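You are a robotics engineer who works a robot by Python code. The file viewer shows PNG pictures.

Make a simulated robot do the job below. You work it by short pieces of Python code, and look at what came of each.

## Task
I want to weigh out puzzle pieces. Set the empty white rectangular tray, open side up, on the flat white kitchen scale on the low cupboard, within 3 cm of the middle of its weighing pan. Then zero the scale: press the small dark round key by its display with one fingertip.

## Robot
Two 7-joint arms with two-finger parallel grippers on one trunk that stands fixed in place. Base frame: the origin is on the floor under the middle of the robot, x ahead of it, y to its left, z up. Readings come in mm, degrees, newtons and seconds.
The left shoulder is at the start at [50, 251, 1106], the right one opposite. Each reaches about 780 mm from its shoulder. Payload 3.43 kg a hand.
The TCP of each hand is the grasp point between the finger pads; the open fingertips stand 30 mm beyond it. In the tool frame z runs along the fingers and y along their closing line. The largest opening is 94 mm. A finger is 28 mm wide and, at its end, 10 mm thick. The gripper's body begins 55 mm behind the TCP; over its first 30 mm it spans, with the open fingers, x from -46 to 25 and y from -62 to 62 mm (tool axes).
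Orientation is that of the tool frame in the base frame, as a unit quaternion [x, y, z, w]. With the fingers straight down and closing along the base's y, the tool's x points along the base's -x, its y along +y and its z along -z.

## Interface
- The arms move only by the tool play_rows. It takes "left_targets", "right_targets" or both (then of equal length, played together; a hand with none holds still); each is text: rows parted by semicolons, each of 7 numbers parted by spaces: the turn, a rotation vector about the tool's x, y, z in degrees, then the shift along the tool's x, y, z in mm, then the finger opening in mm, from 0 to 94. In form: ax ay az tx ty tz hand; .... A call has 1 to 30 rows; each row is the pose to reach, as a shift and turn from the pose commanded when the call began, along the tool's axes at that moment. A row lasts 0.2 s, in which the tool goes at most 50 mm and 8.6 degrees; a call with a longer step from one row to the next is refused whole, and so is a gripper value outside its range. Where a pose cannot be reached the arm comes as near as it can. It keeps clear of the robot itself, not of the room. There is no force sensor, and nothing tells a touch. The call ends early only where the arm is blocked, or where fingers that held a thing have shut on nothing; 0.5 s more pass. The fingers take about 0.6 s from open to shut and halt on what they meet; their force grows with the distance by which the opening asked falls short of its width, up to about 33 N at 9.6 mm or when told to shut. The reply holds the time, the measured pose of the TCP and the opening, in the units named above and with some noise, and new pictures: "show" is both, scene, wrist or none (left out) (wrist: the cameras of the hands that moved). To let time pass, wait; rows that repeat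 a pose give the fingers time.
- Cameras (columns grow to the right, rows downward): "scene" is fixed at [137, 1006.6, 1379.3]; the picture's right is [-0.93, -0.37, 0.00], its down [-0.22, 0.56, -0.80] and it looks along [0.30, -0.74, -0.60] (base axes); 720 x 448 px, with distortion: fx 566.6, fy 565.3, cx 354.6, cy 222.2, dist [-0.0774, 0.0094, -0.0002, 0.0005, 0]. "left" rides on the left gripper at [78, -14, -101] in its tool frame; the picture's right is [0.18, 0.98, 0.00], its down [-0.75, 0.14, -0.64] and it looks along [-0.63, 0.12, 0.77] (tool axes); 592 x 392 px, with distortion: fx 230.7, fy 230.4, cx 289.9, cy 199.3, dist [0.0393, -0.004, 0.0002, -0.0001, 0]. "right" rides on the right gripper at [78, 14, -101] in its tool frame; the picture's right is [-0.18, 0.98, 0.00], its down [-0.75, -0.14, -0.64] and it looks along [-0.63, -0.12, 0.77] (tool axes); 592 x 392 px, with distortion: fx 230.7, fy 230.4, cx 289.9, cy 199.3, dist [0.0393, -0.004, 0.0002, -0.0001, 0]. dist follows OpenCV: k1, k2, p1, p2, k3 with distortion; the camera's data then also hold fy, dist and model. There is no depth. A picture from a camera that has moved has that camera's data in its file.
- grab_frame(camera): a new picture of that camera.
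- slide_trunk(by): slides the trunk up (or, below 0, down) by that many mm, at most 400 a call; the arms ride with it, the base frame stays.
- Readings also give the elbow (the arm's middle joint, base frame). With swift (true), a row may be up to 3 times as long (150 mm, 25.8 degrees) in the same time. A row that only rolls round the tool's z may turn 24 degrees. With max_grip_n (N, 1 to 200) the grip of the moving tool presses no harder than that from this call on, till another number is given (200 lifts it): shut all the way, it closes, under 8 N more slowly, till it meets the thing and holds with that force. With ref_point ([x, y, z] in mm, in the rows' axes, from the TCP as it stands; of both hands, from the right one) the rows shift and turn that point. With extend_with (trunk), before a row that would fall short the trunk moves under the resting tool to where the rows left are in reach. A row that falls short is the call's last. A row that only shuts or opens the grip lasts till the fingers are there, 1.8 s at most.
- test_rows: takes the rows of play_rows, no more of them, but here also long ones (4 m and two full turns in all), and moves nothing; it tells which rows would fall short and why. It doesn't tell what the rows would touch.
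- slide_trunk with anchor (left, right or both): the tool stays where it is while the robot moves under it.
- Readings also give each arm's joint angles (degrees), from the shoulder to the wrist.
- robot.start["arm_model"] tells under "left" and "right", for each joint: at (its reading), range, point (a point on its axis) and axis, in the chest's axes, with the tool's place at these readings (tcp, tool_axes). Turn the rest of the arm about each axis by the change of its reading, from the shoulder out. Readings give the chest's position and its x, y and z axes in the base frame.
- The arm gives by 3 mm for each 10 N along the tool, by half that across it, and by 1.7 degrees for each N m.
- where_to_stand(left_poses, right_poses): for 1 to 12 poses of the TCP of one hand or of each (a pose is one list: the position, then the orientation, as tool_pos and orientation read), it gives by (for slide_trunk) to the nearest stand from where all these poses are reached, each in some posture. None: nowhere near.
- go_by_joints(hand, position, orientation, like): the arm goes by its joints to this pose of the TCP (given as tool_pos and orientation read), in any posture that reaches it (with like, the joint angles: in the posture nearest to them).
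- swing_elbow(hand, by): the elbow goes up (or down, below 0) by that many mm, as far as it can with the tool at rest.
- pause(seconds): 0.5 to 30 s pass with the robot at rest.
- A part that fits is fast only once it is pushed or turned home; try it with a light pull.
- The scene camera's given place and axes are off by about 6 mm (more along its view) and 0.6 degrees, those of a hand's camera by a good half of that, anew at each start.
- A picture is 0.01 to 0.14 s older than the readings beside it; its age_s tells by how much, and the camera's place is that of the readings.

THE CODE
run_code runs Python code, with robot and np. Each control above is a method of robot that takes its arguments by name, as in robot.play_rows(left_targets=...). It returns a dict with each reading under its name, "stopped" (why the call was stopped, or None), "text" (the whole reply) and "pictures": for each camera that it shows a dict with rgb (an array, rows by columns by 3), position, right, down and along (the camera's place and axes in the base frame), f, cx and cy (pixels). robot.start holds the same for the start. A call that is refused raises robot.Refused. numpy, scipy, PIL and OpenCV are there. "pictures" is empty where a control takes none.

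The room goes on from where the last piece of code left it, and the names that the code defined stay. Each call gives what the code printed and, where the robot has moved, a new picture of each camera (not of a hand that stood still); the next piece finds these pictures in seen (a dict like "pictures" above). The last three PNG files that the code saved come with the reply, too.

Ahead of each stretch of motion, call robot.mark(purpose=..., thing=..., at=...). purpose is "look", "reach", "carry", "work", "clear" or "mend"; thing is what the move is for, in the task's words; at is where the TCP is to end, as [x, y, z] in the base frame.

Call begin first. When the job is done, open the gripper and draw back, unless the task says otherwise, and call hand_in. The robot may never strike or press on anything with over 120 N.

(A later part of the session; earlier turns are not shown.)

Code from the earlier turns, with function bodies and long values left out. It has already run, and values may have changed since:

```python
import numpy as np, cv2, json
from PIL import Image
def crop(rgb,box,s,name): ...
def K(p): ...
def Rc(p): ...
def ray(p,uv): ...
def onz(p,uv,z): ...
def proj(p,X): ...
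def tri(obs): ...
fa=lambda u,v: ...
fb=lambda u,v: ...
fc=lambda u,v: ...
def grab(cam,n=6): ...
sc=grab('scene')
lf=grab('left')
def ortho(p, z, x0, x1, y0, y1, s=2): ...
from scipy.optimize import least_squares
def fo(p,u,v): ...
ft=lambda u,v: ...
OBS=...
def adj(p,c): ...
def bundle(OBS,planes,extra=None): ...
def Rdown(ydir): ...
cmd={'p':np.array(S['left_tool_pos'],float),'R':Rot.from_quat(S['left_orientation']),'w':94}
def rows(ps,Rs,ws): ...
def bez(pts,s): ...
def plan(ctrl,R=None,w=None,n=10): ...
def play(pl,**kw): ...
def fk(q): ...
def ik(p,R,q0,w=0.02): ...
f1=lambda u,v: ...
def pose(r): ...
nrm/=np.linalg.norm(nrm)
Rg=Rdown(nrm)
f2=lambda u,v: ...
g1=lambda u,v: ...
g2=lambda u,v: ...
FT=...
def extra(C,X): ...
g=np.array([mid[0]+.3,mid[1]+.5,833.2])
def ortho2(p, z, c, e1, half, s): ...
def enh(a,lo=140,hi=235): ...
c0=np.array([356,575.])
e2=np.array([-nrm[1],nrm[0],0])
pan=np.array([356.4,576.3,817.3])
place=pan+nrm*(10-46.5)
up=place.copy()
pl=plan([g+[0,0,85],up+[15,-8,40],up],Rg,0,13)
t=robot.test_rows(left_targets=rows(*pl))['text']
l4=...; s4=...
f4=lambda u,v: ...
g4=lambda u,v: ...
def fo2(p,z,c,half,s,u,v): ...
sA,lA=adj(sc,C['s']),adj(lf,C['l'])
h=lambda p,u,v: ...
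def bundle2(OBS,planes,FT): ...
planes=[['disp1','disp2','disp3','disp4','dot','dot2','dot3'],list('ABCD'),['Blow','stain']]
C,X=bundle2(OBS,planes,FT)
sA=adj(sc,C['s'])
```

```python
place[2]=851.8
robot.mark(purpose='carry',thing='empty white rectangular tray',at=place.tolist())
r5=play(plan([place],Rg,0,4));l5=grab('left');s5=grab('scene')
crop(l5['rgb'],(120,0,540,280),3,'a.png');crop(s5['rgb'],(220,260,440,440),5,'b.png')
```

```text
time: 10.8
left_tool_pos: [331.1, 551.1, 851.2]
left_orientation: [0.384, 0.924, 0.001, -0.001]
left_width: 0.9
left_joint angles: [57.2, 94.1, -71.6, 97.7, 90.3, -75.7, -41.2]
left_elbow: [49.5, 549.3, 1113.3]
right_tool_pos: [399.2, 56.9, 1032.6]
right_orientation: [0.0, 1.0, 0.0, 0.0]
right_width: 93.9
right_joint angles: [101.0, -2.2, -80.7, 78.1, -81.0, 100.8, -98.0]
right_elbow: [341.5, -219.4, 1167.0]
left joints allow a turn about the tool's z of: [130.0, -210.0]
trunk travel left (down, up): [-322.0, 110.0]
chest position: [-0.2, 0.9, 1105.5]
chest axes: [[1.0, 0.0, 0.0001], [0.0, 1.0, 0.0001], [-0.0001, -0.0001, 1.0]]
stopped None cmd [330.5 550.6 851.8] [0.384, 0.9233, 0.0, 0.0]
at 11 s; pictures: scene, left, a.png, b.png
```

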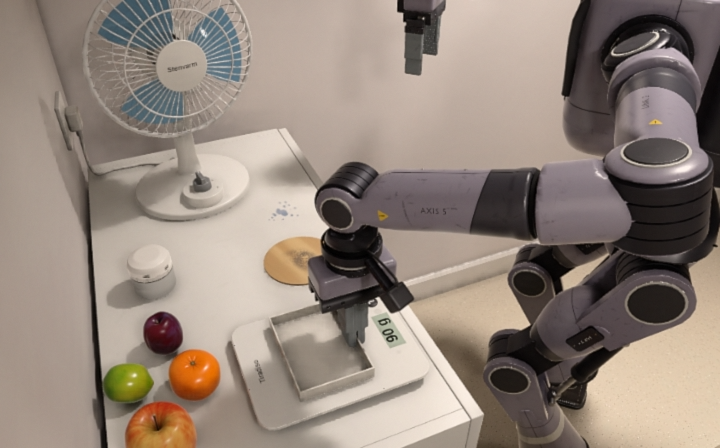

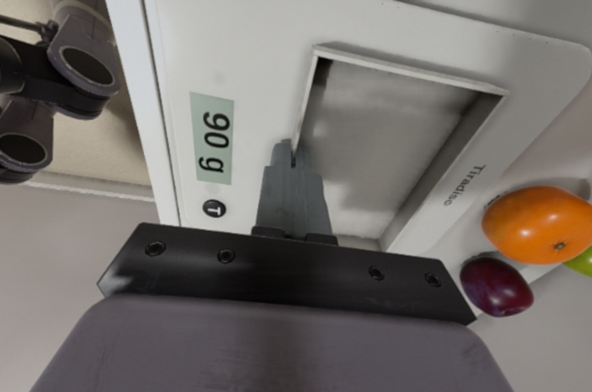

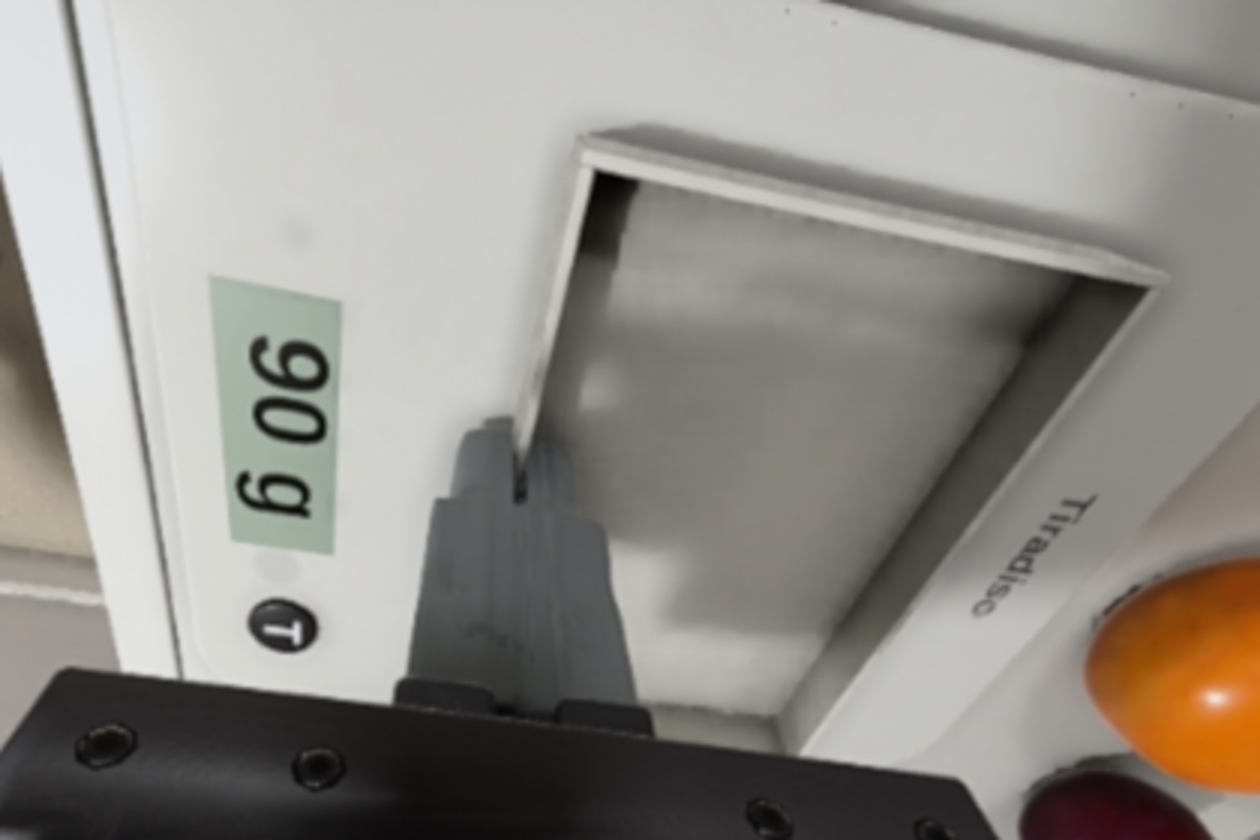

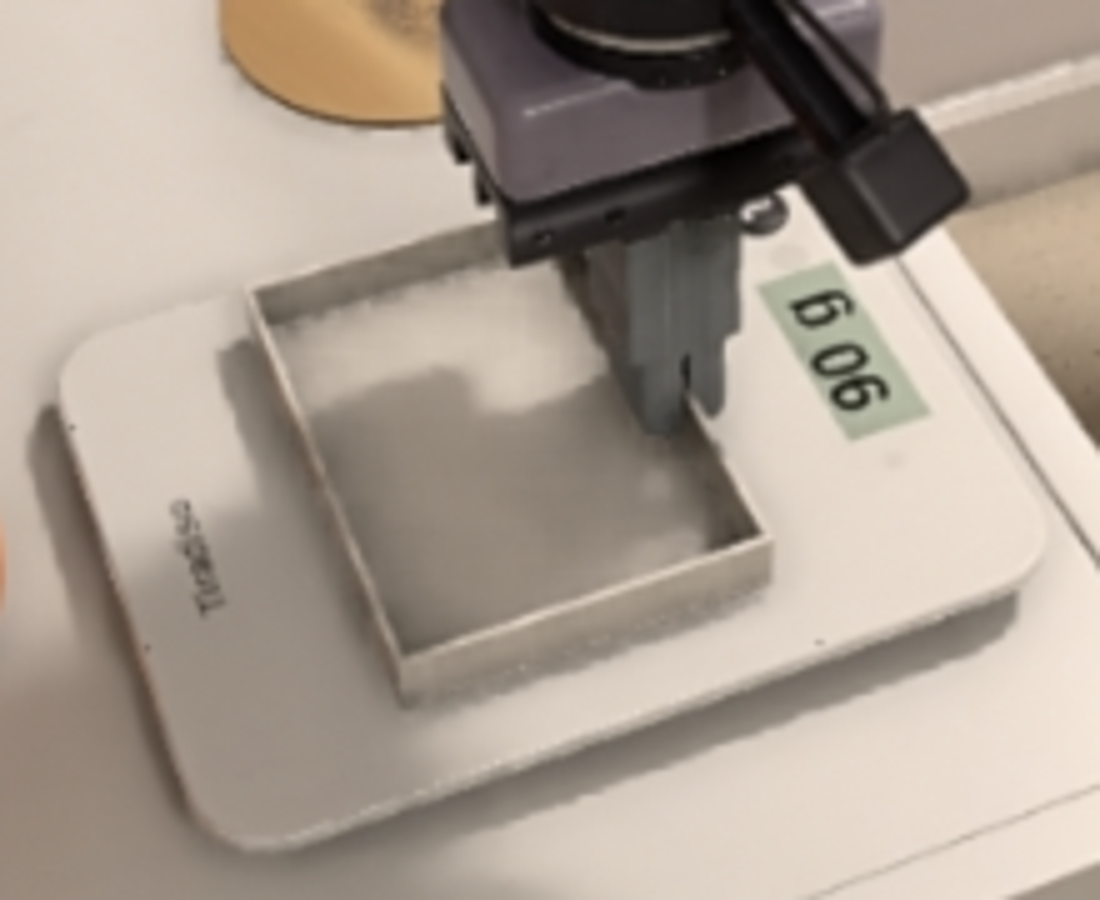

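```python
key=X['key'].copy();print(key,onz(adj(l5,C['l']),f4(282.5,629),819.5))
W=50
kp=key-nrm*(W/2+4.7)-e2*1.5;kp[2]=864
rel=place+[0,0,26]
plA=([place,place+[0,0,8],rel],[Rg]*3,[22,24,28])
save=dict(cmd);cmd.update(p=rel,w=28)
plB=plan([rel+[0,0,12],kp+[0,0,28],kp],Rg,W,7);cmd.update(save)
t=robot.test_rows(left_targets=rows(plA[0]+plB[0]+[kp-[0,0,20],kp+[0,0,30],kp+[0,-10,110]],[Rg]*13,plA[2]+plB[2]+[W]*3))['text'];print(t,kp)
if t.startswith('every'):
    robot.mark(purpose='clear',thing='empty white rectangular tray',at=rel.tolist())
    play(plA)
    robot.mark(purpose='reach',thing='small dark round key',at=kp.tolist())
    r6=play(plB);l6=grab('left');s6=grab('scene')
    crop(l6['rgb'],(200,0,592,260),3,'a.png');crop(s6['rgb'],(220,240,440,440),5,'b.png')
```

```text
[334.3 478.3 819.3] [332.7 480.9 819.5]
every row is in reach [314.3 456.3 864. ]
time: 12.5
left_tool_pos: [330.1, 548.7, 876.4]
left_orientation: [0.384, 0.924, 0.001, -0.001]
left_width: 27.9
left_joint angles: [58.9, 95.4, -68.7, 99.0, 91.2, -80.2, -41.0]
left_elbow: [46.7, 548.7, 1116.8]
right_tool_pos: [399.2, 57.0, 1032.6]
right_orientation: [-0.001, 1.0, 0.0, 0.0]
right_width: 93.9
right_joint angles: [101.0, -2.2, -80.7, 78.1, -81.0, 100.8, -98.0]
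right_elbow: [341.5, -219.4, 1167.0]
left joints allow a turn about the tool's z of: [130.0, -210.0]
trunk travel left (down, up): [-322.0, 110.0]
chest position: [-0.1, 1.0, 1105.5]
chest axes: [[1.0, 0.0, 0.0], [0.0, 1.0, 0.0], [0.0, 0.0, 1.0]]
stopped None cmd [330.5 550.6 877.8] [0.384, 0.9233, 0.0, 0.0]
time: 14.2
left_tool_pos: [314.1, 455.2, 863.5]
left_orientation: [0.384, 0.923, 0.003, 0.0]
left_width: 49.7
left_joint angles: [56.4, 94.8, -68.7, 117.4, 86.4, -77.9, -21.6]
left_elbow: [48.5, 548.0, 1118.7]
right_tool_pos: [399.2, 57.1, 1032.5]
right_orientation: [-0.001, 1.0, 0.0, 0.0]
right_width: 93.9
right_joint angles: [101.0, -2.2, -80.7, 78.1, -81.0, 100.8, -98.0]
right_elbow: [341.5, -219.4, 1167.0]
left joints allow a turn about the tool's z of: [150.0, -190.0]
trunk travel left (down, up): [-322.0, 110.0]
chest position: [0.0, 1.0, 1105.5]
chest axes: [[1.0, 0.0, -0.0001], [0.0, 1.0, -0.0001], [0.0001, 0.0001, 1.0]]
stopped None cmd [314.3 456.3 864. ] [0.384, 0.9233, 0.0, 0.0]
at 14 s; pictures: scene, left, a.png, b.png
```

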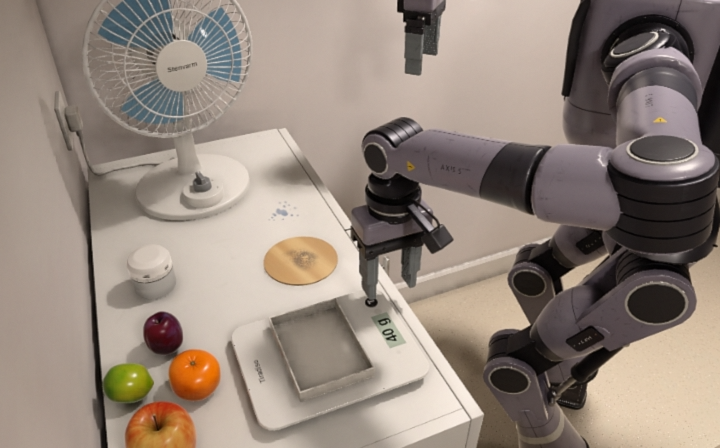

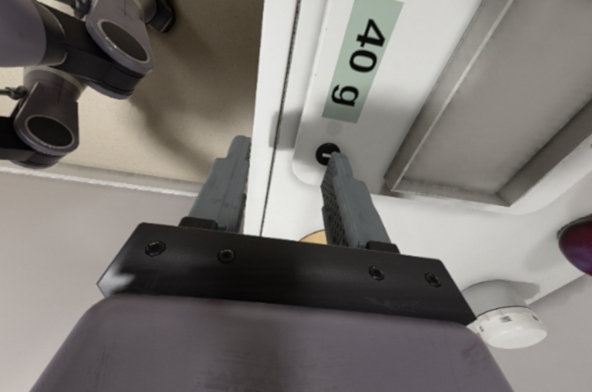

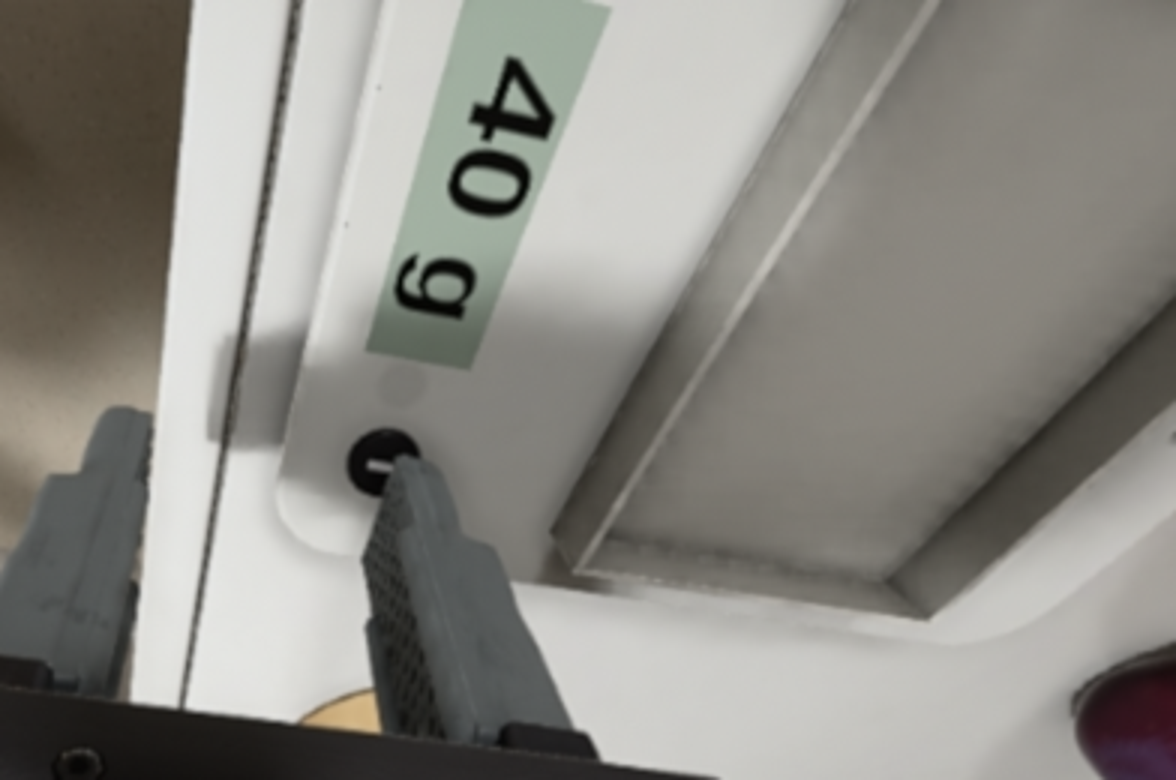

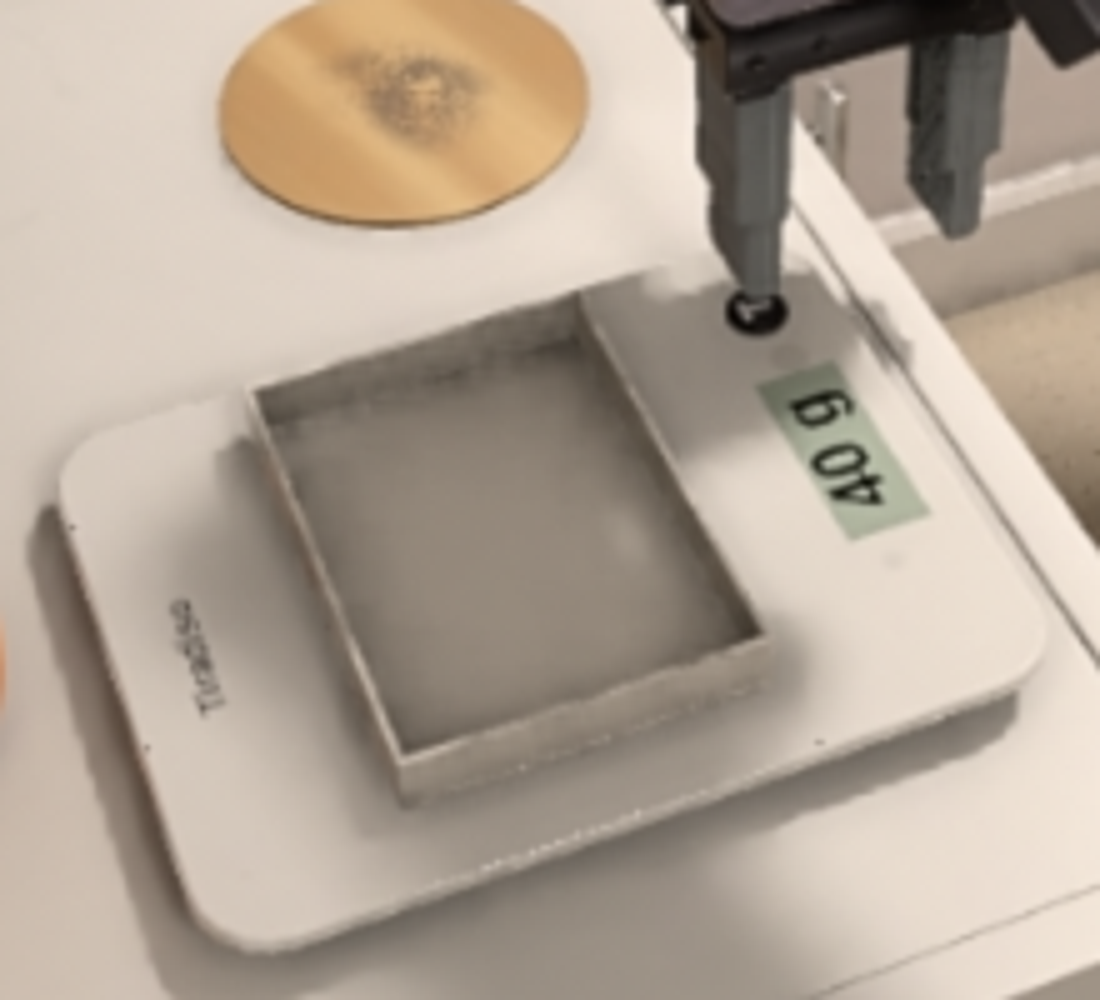

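```python
f6=lambda u,v:(200+(u+.5)/3-.5,(v+.5)/3-.5);g6=lambda u,v:(220+(u+.5)/5-.5,240+(v+.5)/5-.5)
for n,a in {'disp1':(232,541),'disp2':(332,555),'disp3':(343,301),'disp4':(208,274),'dot3':(276,568),'key':(282.5,629)}.items(): OBS[n].append(('l',l5,f4(*a)))
for n,a in {'disp1':(365,351),'disp2':(470,370),'disp3':(612,7),'dot3':(403,385),'key':(385,465)}.items(): OBS[n].append(('l',l6,f6(*a)))
p6,R6=pose(r6)
FT+=[('s',s6,p6,R6,[13,25,30],g6(780,293)),('s',s6,p6,R6,[13,-25,30],g6(947,240)),('l',l6,p6,R6,[13,25,30],f6(395,455)),('l',l6,p6,R6,[-13.5,25,30],f6(362,558))]
C,X=bundle2(OBS,planes,FT)
print('key in tool',R6.inv().apply(X['key']-p6),R6.inv().apply(onz(adj(l6,C['l']),f6(385,465),X['key'][2])-p6))
sA=adj(sc,C['s'])
cs=np.array([onz(sA,g6(*a),834.5) for a in [(246,388),(584,289),(768,636),(398,764)]]);d=cs.mean(0)-pan;print(cs,d@nrm,d@e2)
crop(l5['rgb'],(190,185,240,230),20,'a.png')
```

```text
cost 52.766598016196 237 [0.2 1. ]
s [-3.56, 0.33, -0.96, 0.28, -0.28, 0.21]
l [0.22, 1.23, -1.16, 0.05, 0.18, -0.17]
r [-0.14, -0.66, -1.91, -0.0, 0.14, 0.02]
key [333.2 478.5 818.9] [0.6 0.6 1. ]
disp1 [307.3 487.7 817.1] [0.5 0.6 0.9]
disp2 [323.9 504.5 817.1] [0.6 0.6 0.9]
disp3 [281.8 547.1 817.1] [0.5 0.6 0.9]
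disp4 [264.9 530.2 817.1] [0.5 0.6 0.9]
dot [313.4 603.  817. ] [0.7 0.7 0.9]
dot2 [269.2 548.4 817. ] [0.6 0.6 0.9]
A [600.1 392.8 816.9] [0.8 0.8 0.9]
B [508.7 483.8 816.9] [0.6 0.6 0.9]
C [575.6 550.5 816.9] [0.7 0.7 0.9]
D [664.8 459.1 816.9] [1.  0.8 0.9]
Blow [510.1 483.7 799.6] [1.9 1.9 1.6]
coaster [470.5 410.5 804. ] [0.9 1.  1.6]
stain [563.3 311.8 799.6] [1.1 1.4 1.5]
doorgap [441.4 314.3 796. ] [0.8 1.1 1.4]
dot3 [318.9 490.8 817.2] [0.6 0.6 0.9]
B4 [285.5 596.3 853.9] [0.6 0.6 1.2]
C4 [352.7 663.  854.6] [0.8 0.7 1. ]
key in tool [ 3.  29.7 44.7] [ 4.5 29.3 44.7]
[[441.7 570.5 834.5]
 [373.8 503.4 834.5]
 [285.6 596.2 834.5]
 [351.7 662.5 834.5]] 9.634655821559242 0.06292371866197183
at 14 s; pictures: a.png
```

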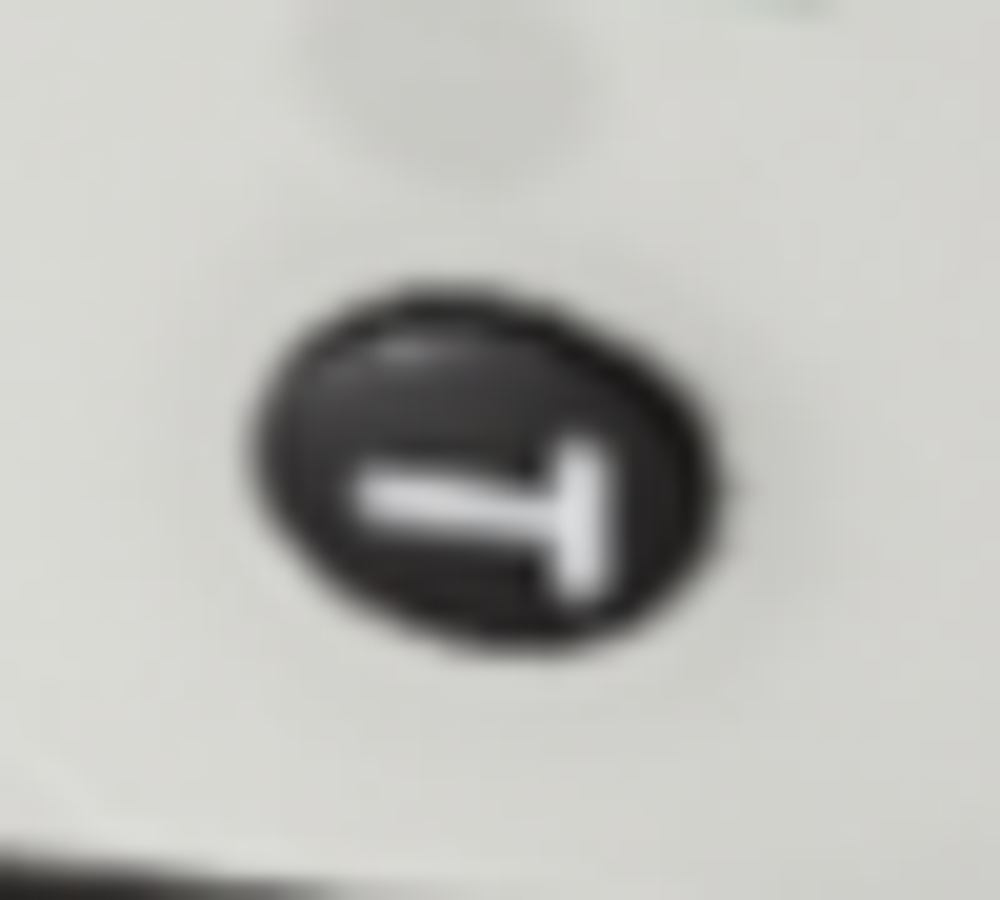

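```python
pr=kp+e2*2;pr[2]=846.8
robot.mark(purpose='work',thing='small dark round key',at=pr.tolist())
r7=play(plan([pr+[0,0,4],pr],Rg,W,4));l7=grab('left');s7=grab('scene')
crop(l7['rgb'],(260,0,460,220),5,'a.png');crop(s7['rgb'],(330,260,440,360),10,'b.png')
```

```text
time: 15.3
left_tool_pos: [313.2, 458.4, 848.6]
left_orientation: [0.383, 0.924, 0.003, 0.002]
left_width: 49.6
left_joint angles: [54.6, 94.6, -70.3, 116.9, 84.9, -74.8, -21.6]
left_elbow: [48.1, 549.3, 1116.5]
right_tool_pos: [399.1, 56.8, 1032.7]
right_orientation: [0.0, 1.0, 0.0, 0.0]
right_width: 93.9
right_joint angles: [101.0, -2.2, -80.7, 78.1, -81.0, 100.8, -98.0]
right_elbow: [341.5, -219.4, 1167.0]
left joints allow a turn about the tool's z of: [150.0, -190.0]
trunk travel left (down, up): [-322.0, 110.0]
chest position: [-0.3, 0.8, 1105.5]
chest axes: [[1.0, 0.0, 0.0002], [0.0, 1.0, 0.0003], [-0.0002, -0.0003, 1.0]]
stopped None cmd [312.9 457.7 846.8] [0.384, 0.9233, 0.0, 0.0]
at 15 s; pictures: scene, left, a.png, b.png
```

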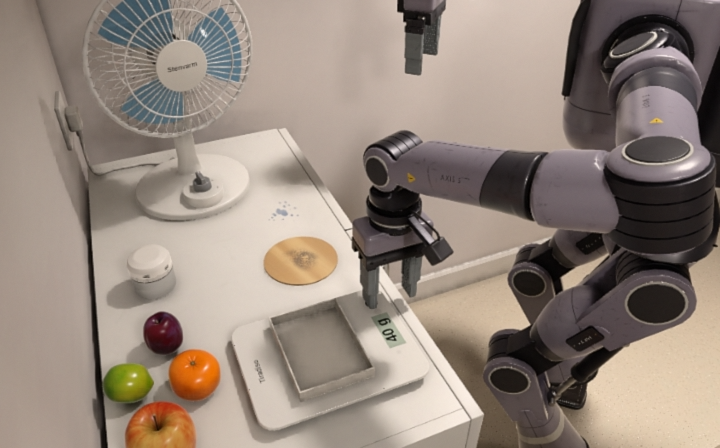

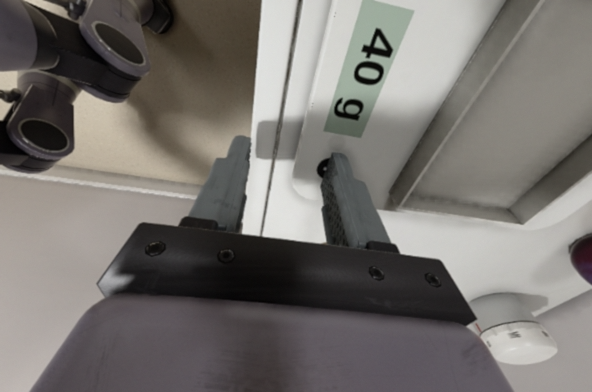

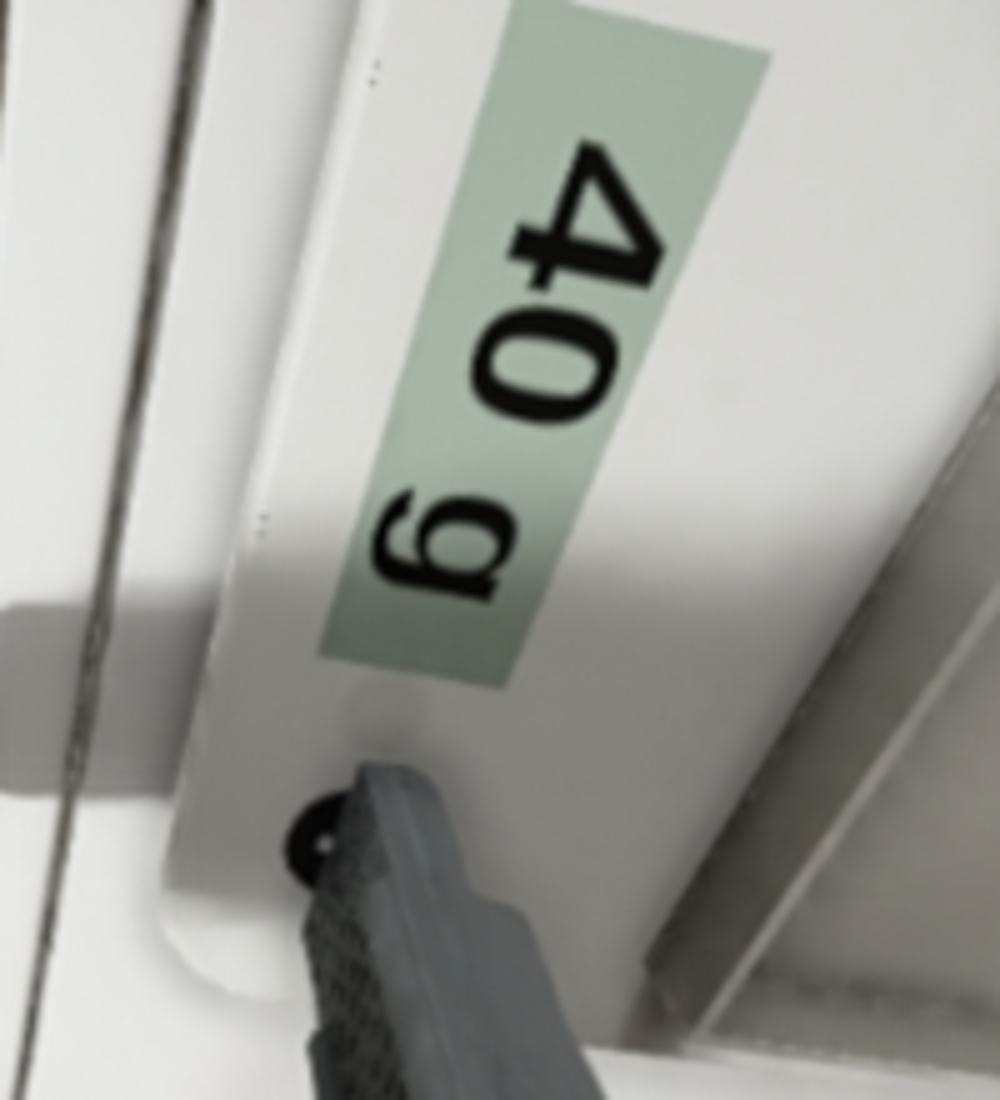

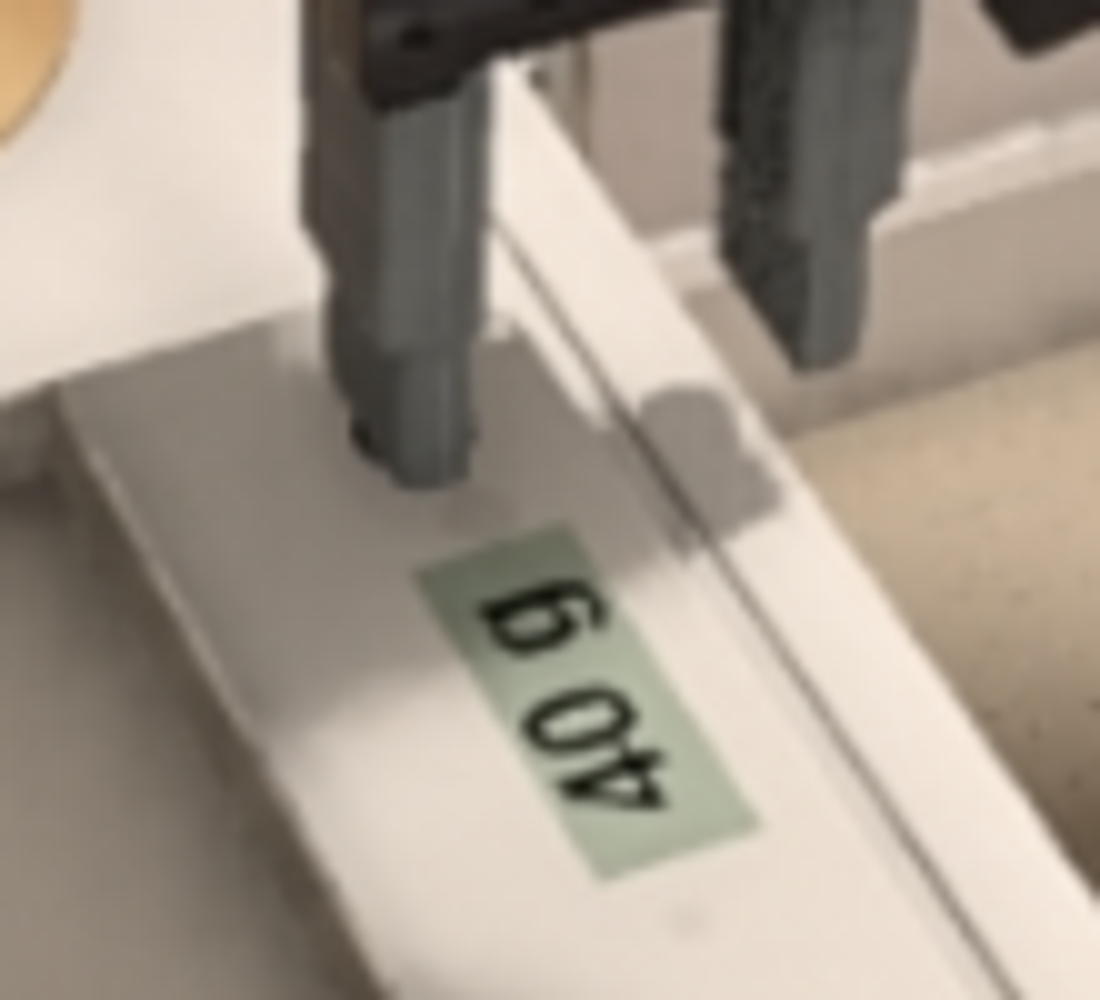

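```python
ims=[]
for p in (l5,l6,l7):
    ims.append(ortho2(adj(p,C['l']),817.1,X['key'][:2]+e2[:2]*10,nrm,25,12))
Image.fromarray(np.hstack(ims)).save('a.png')
ims=[]
for p in (sc,s6,s7):
    ims.append(ortho2(adj(p,C['s']),817.1,X['key'][:2]+e2[:2]*10,nrm,25,12))
Image.fromarray(np.hstack(ims)).save('b.png')
```

```text
at 15 s; pictures: a.png, b.png
```

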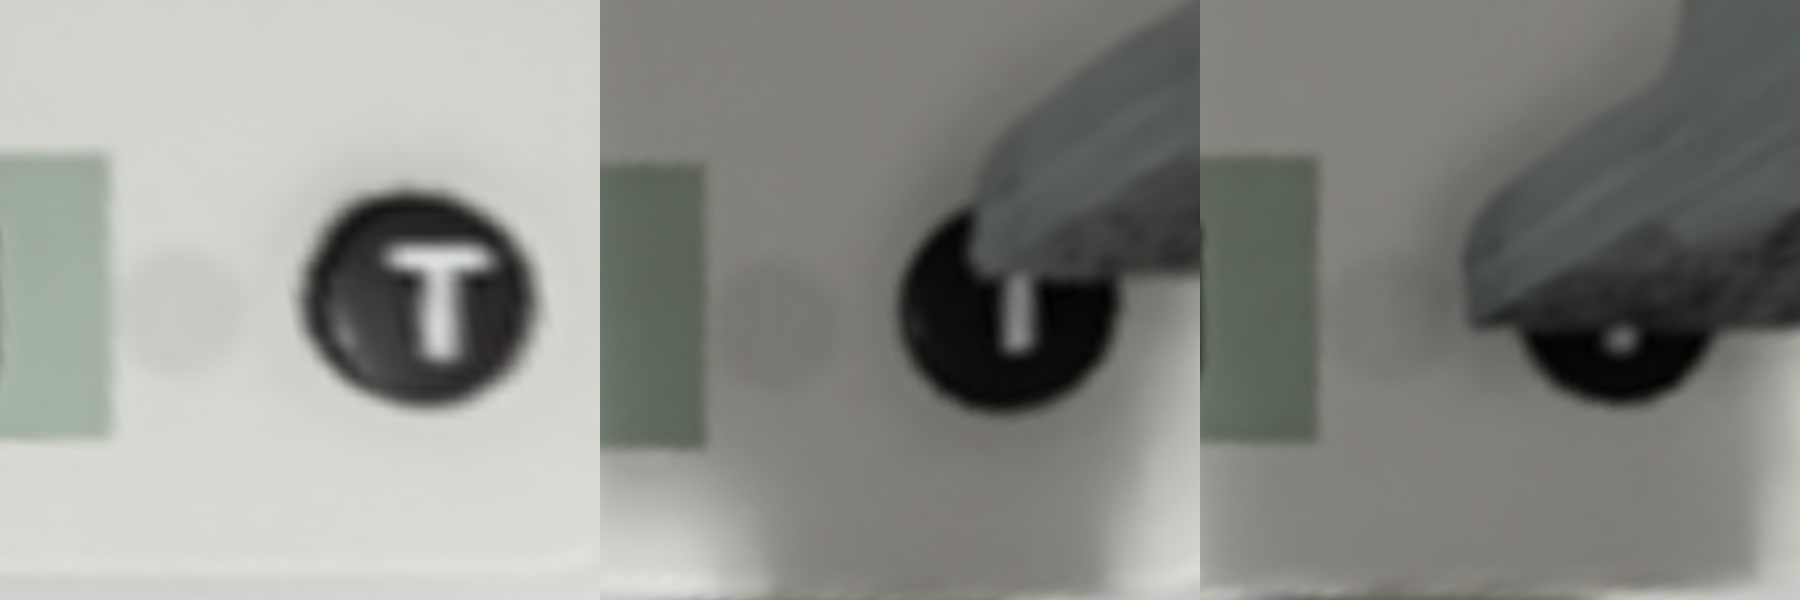

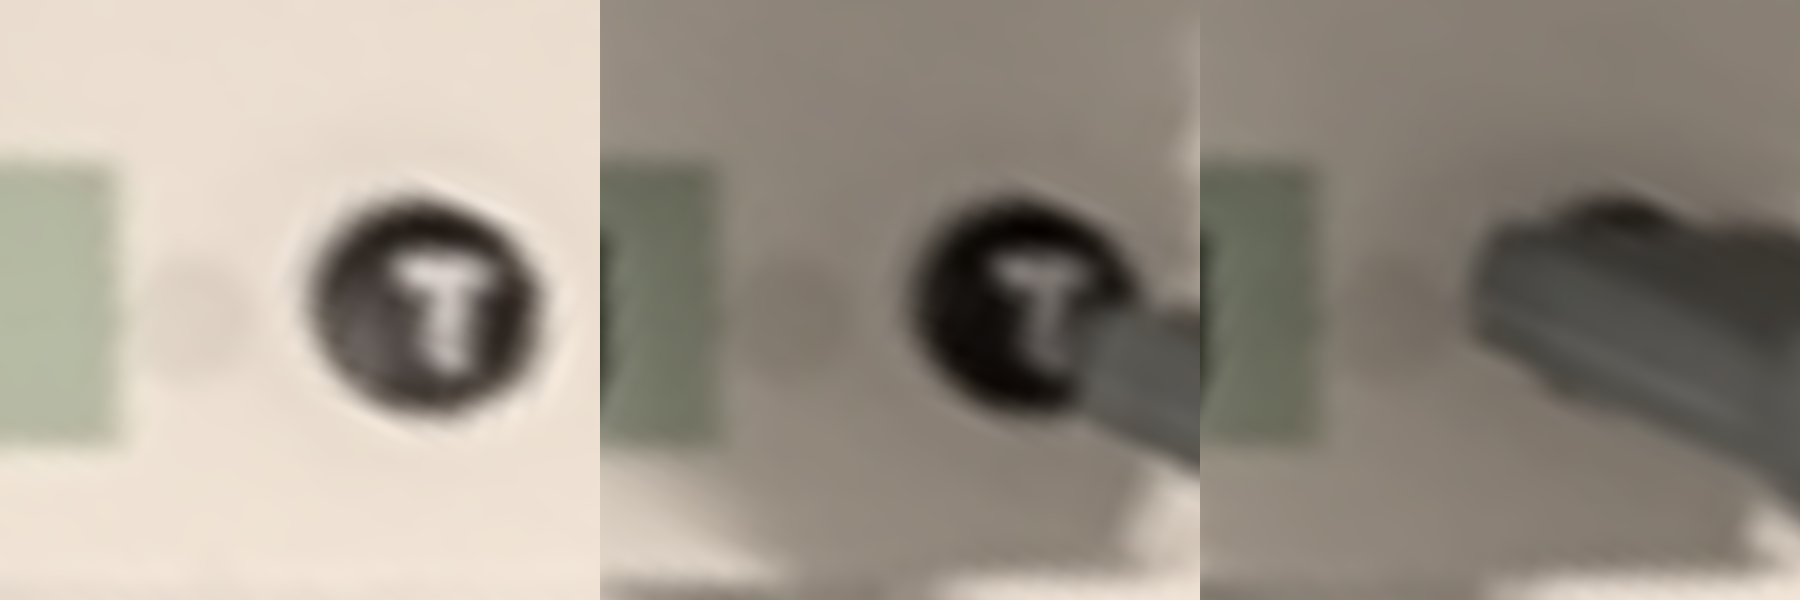

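```python
off=pr+[0,0,35]
robot.mark(purpose='clear',thing='small dark round key',at=off.tolist())
r8=play(plan([off],Rg,W,4));l8=grab('left');s8=grab('scene')
crop(s8['rgb'],(220,240,440,440),5,'b.png')
```

```text
time: 16.4
left_tool_pos: [313.2, 458.6, 882.3]
left_orientation: [0.384, 0.924, 0.002, 0.001]
left_width: 49.7
left_joint angles: [57.2, 96.0, -66.3, 118.0, 88.4, -80.4, -22.3]
left_elbow: [44.5, 547.8, 1122.3]
right_tool_pos: [399.2, 57.0, 1032.6]
right_orientation: [0.0, 1.0, 0.0, 0.0]
right_width: 93.9
right_joint angles: [101.0, -2.2, -80.7, 78.1, -81.0, 100.8, -98.0]
right_elbow: [341.5, -219.4, 1167.0]
left joints allow a turn about the tool's z of: [150.0, -190.0]
trunk travel left (down, up): [-322.0, 110.0]
chest position: [-0.1, 1.0, 1105.5]
chest axes: [[1.0, 0.0, 0.0], [0.0, 1.0, 0.0], [0.0, 0.0, 1.0]]
stopped None cmd [312.9 457.7 881.8] [0.384, 0.9233, 0.0, 0.0]
at 16 s; pictures: scene, left, b.png
```

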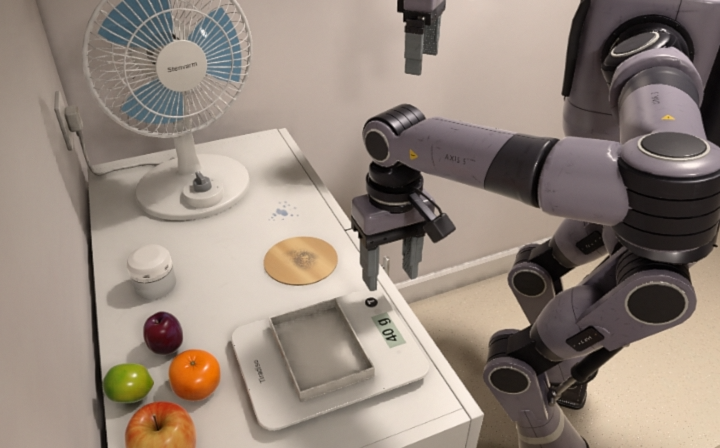

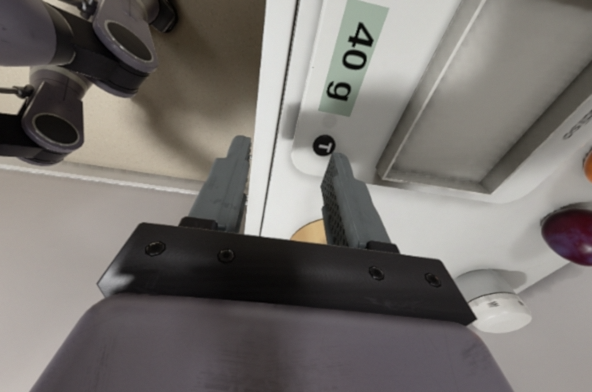

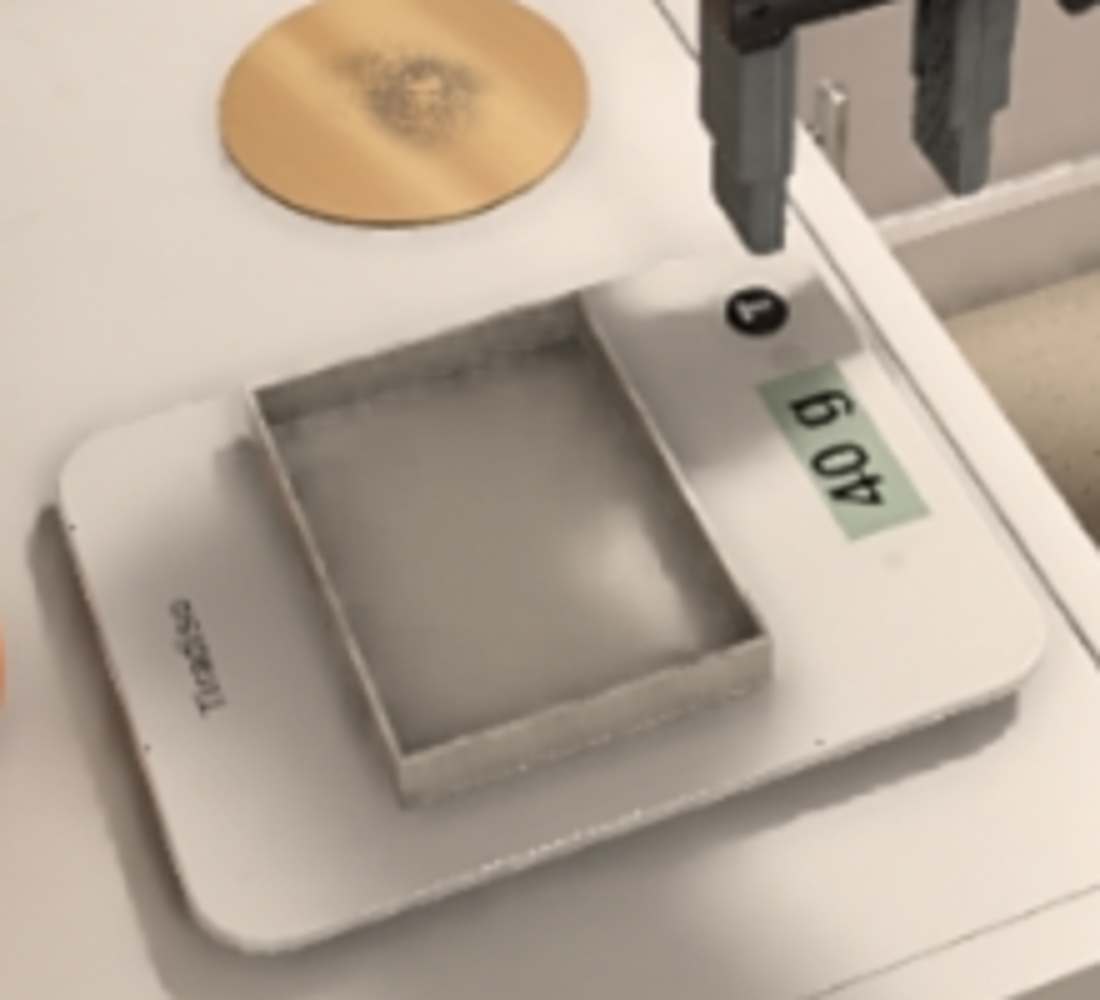

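```python
r=robot.pause(seconds=1.5);print(r['time'])
s9=grab('scene',2);crop(s9['rgb'],(330,260,440,360),6,'b.png')
```

```text
17.9
at 18 s; pictures: scene, b.png
```

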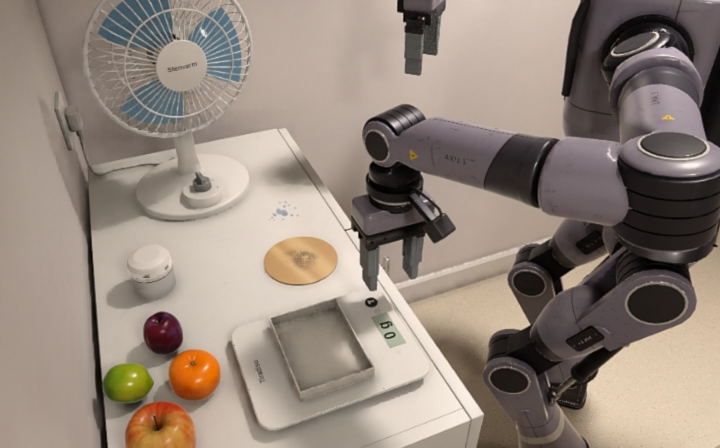

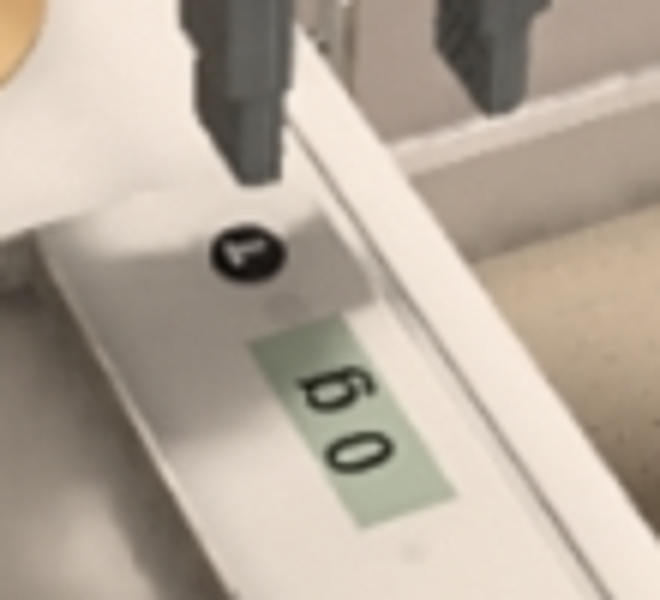

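```python
end=off+[0,0,115];pl=plan([end],Rg,94,6)
t=robot.test_rows(left_targets=rows(*pl))['text'];print(t)
if t.startswith('every'):
    robot.mark(purpose='clear',thing='flat white kitchen scale',at=end.tolist())
    r10=play(pl);s10=grab('scene');crop(s10['rgb'],(90,190,490,448),3,'b.png')
```

```text
every row is in reach
time: 19.4
left_tool_pos: [312.2, 459.0, 996.5]
left_orientation: [0.383, 0.924, 0.001, 0.0]
left_width: 93.6
left_joint angles: [72.1, 94.7, -56.9, 116.2, 98.1, -102.9, -22.3]
left_elbow: [46.9, 549.8, 1116.9]
right_tool_pos: [399.2, 57.0, 1032.6]
right_orientation: [-0.001, 1.0, 0.0, 0.0]
right_width: 93.9
right_joint angles: [101.0, -2.2, -80.7, 78.1, -81.0, 100.8, -98.0]
right_elbow: [341.5, -219.4, 1167.0]
left joints allow a turn about the tool's z of: [150.0, -190.0]
trunk travel left (down, up): [-322.0, 110.0]
chest position: [-0.1, 1.0, 1105.5]
chest axes: [[1.0, 0.0, 0.0], [0.0, 1.0, 0.0], [0.0, 0.0, 1.0]]
stopped None cmd [312.9 457.7 996.8] [0.384, 0.9233, 0.0, 0.0]
at 19 s; pictures: scene, left, b.png
```

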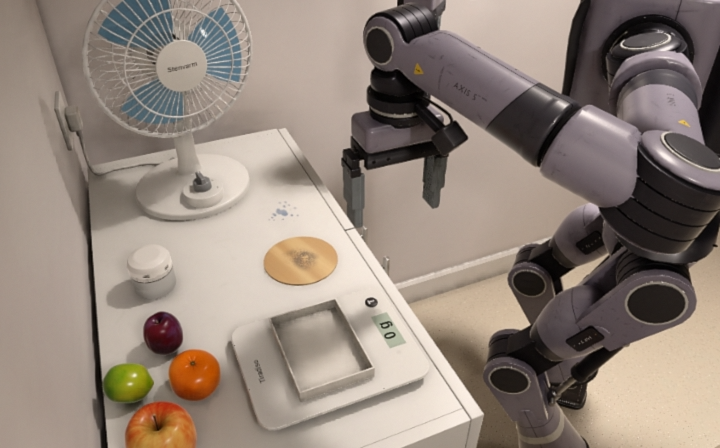

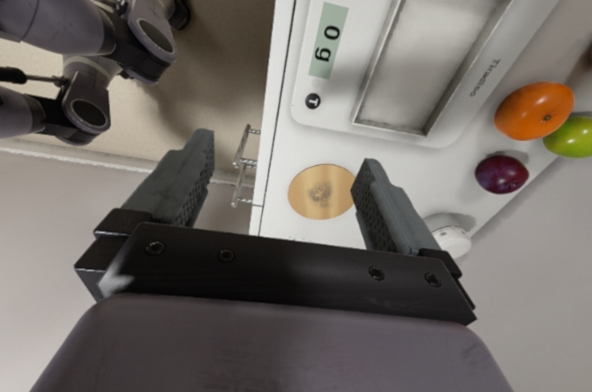

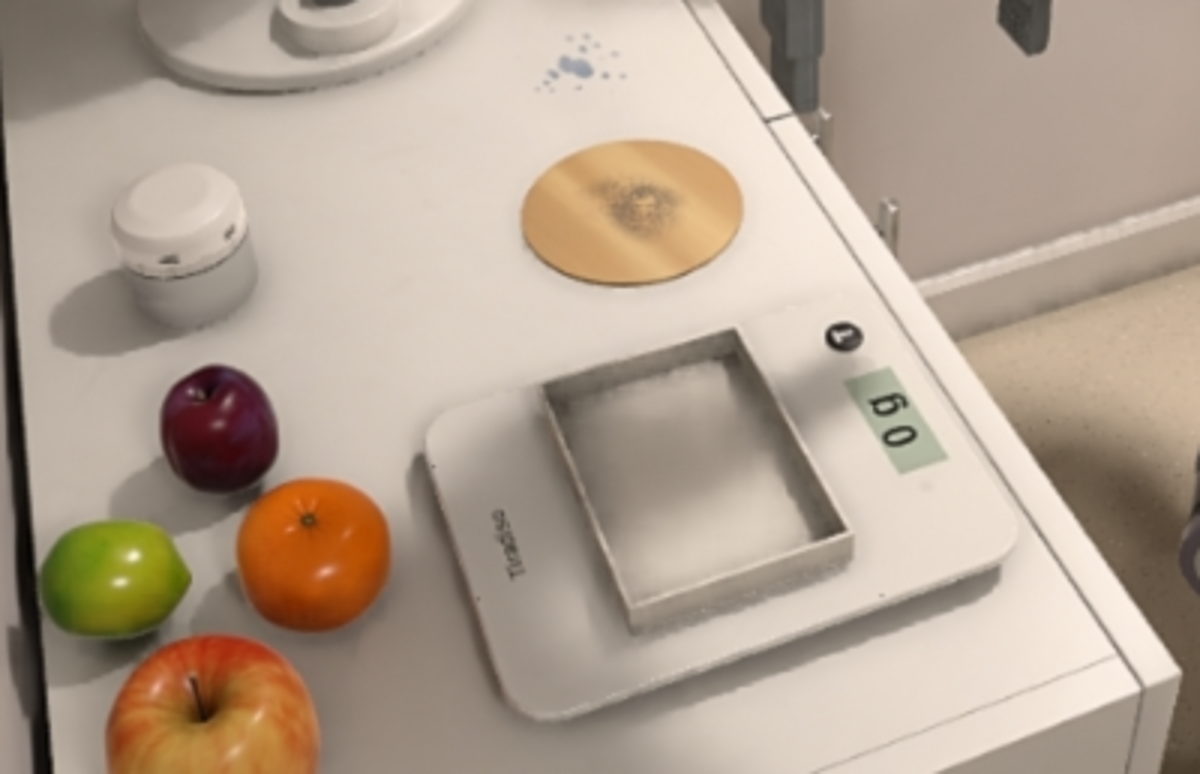

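Request:
hand_in()

```text
Handed in.
```

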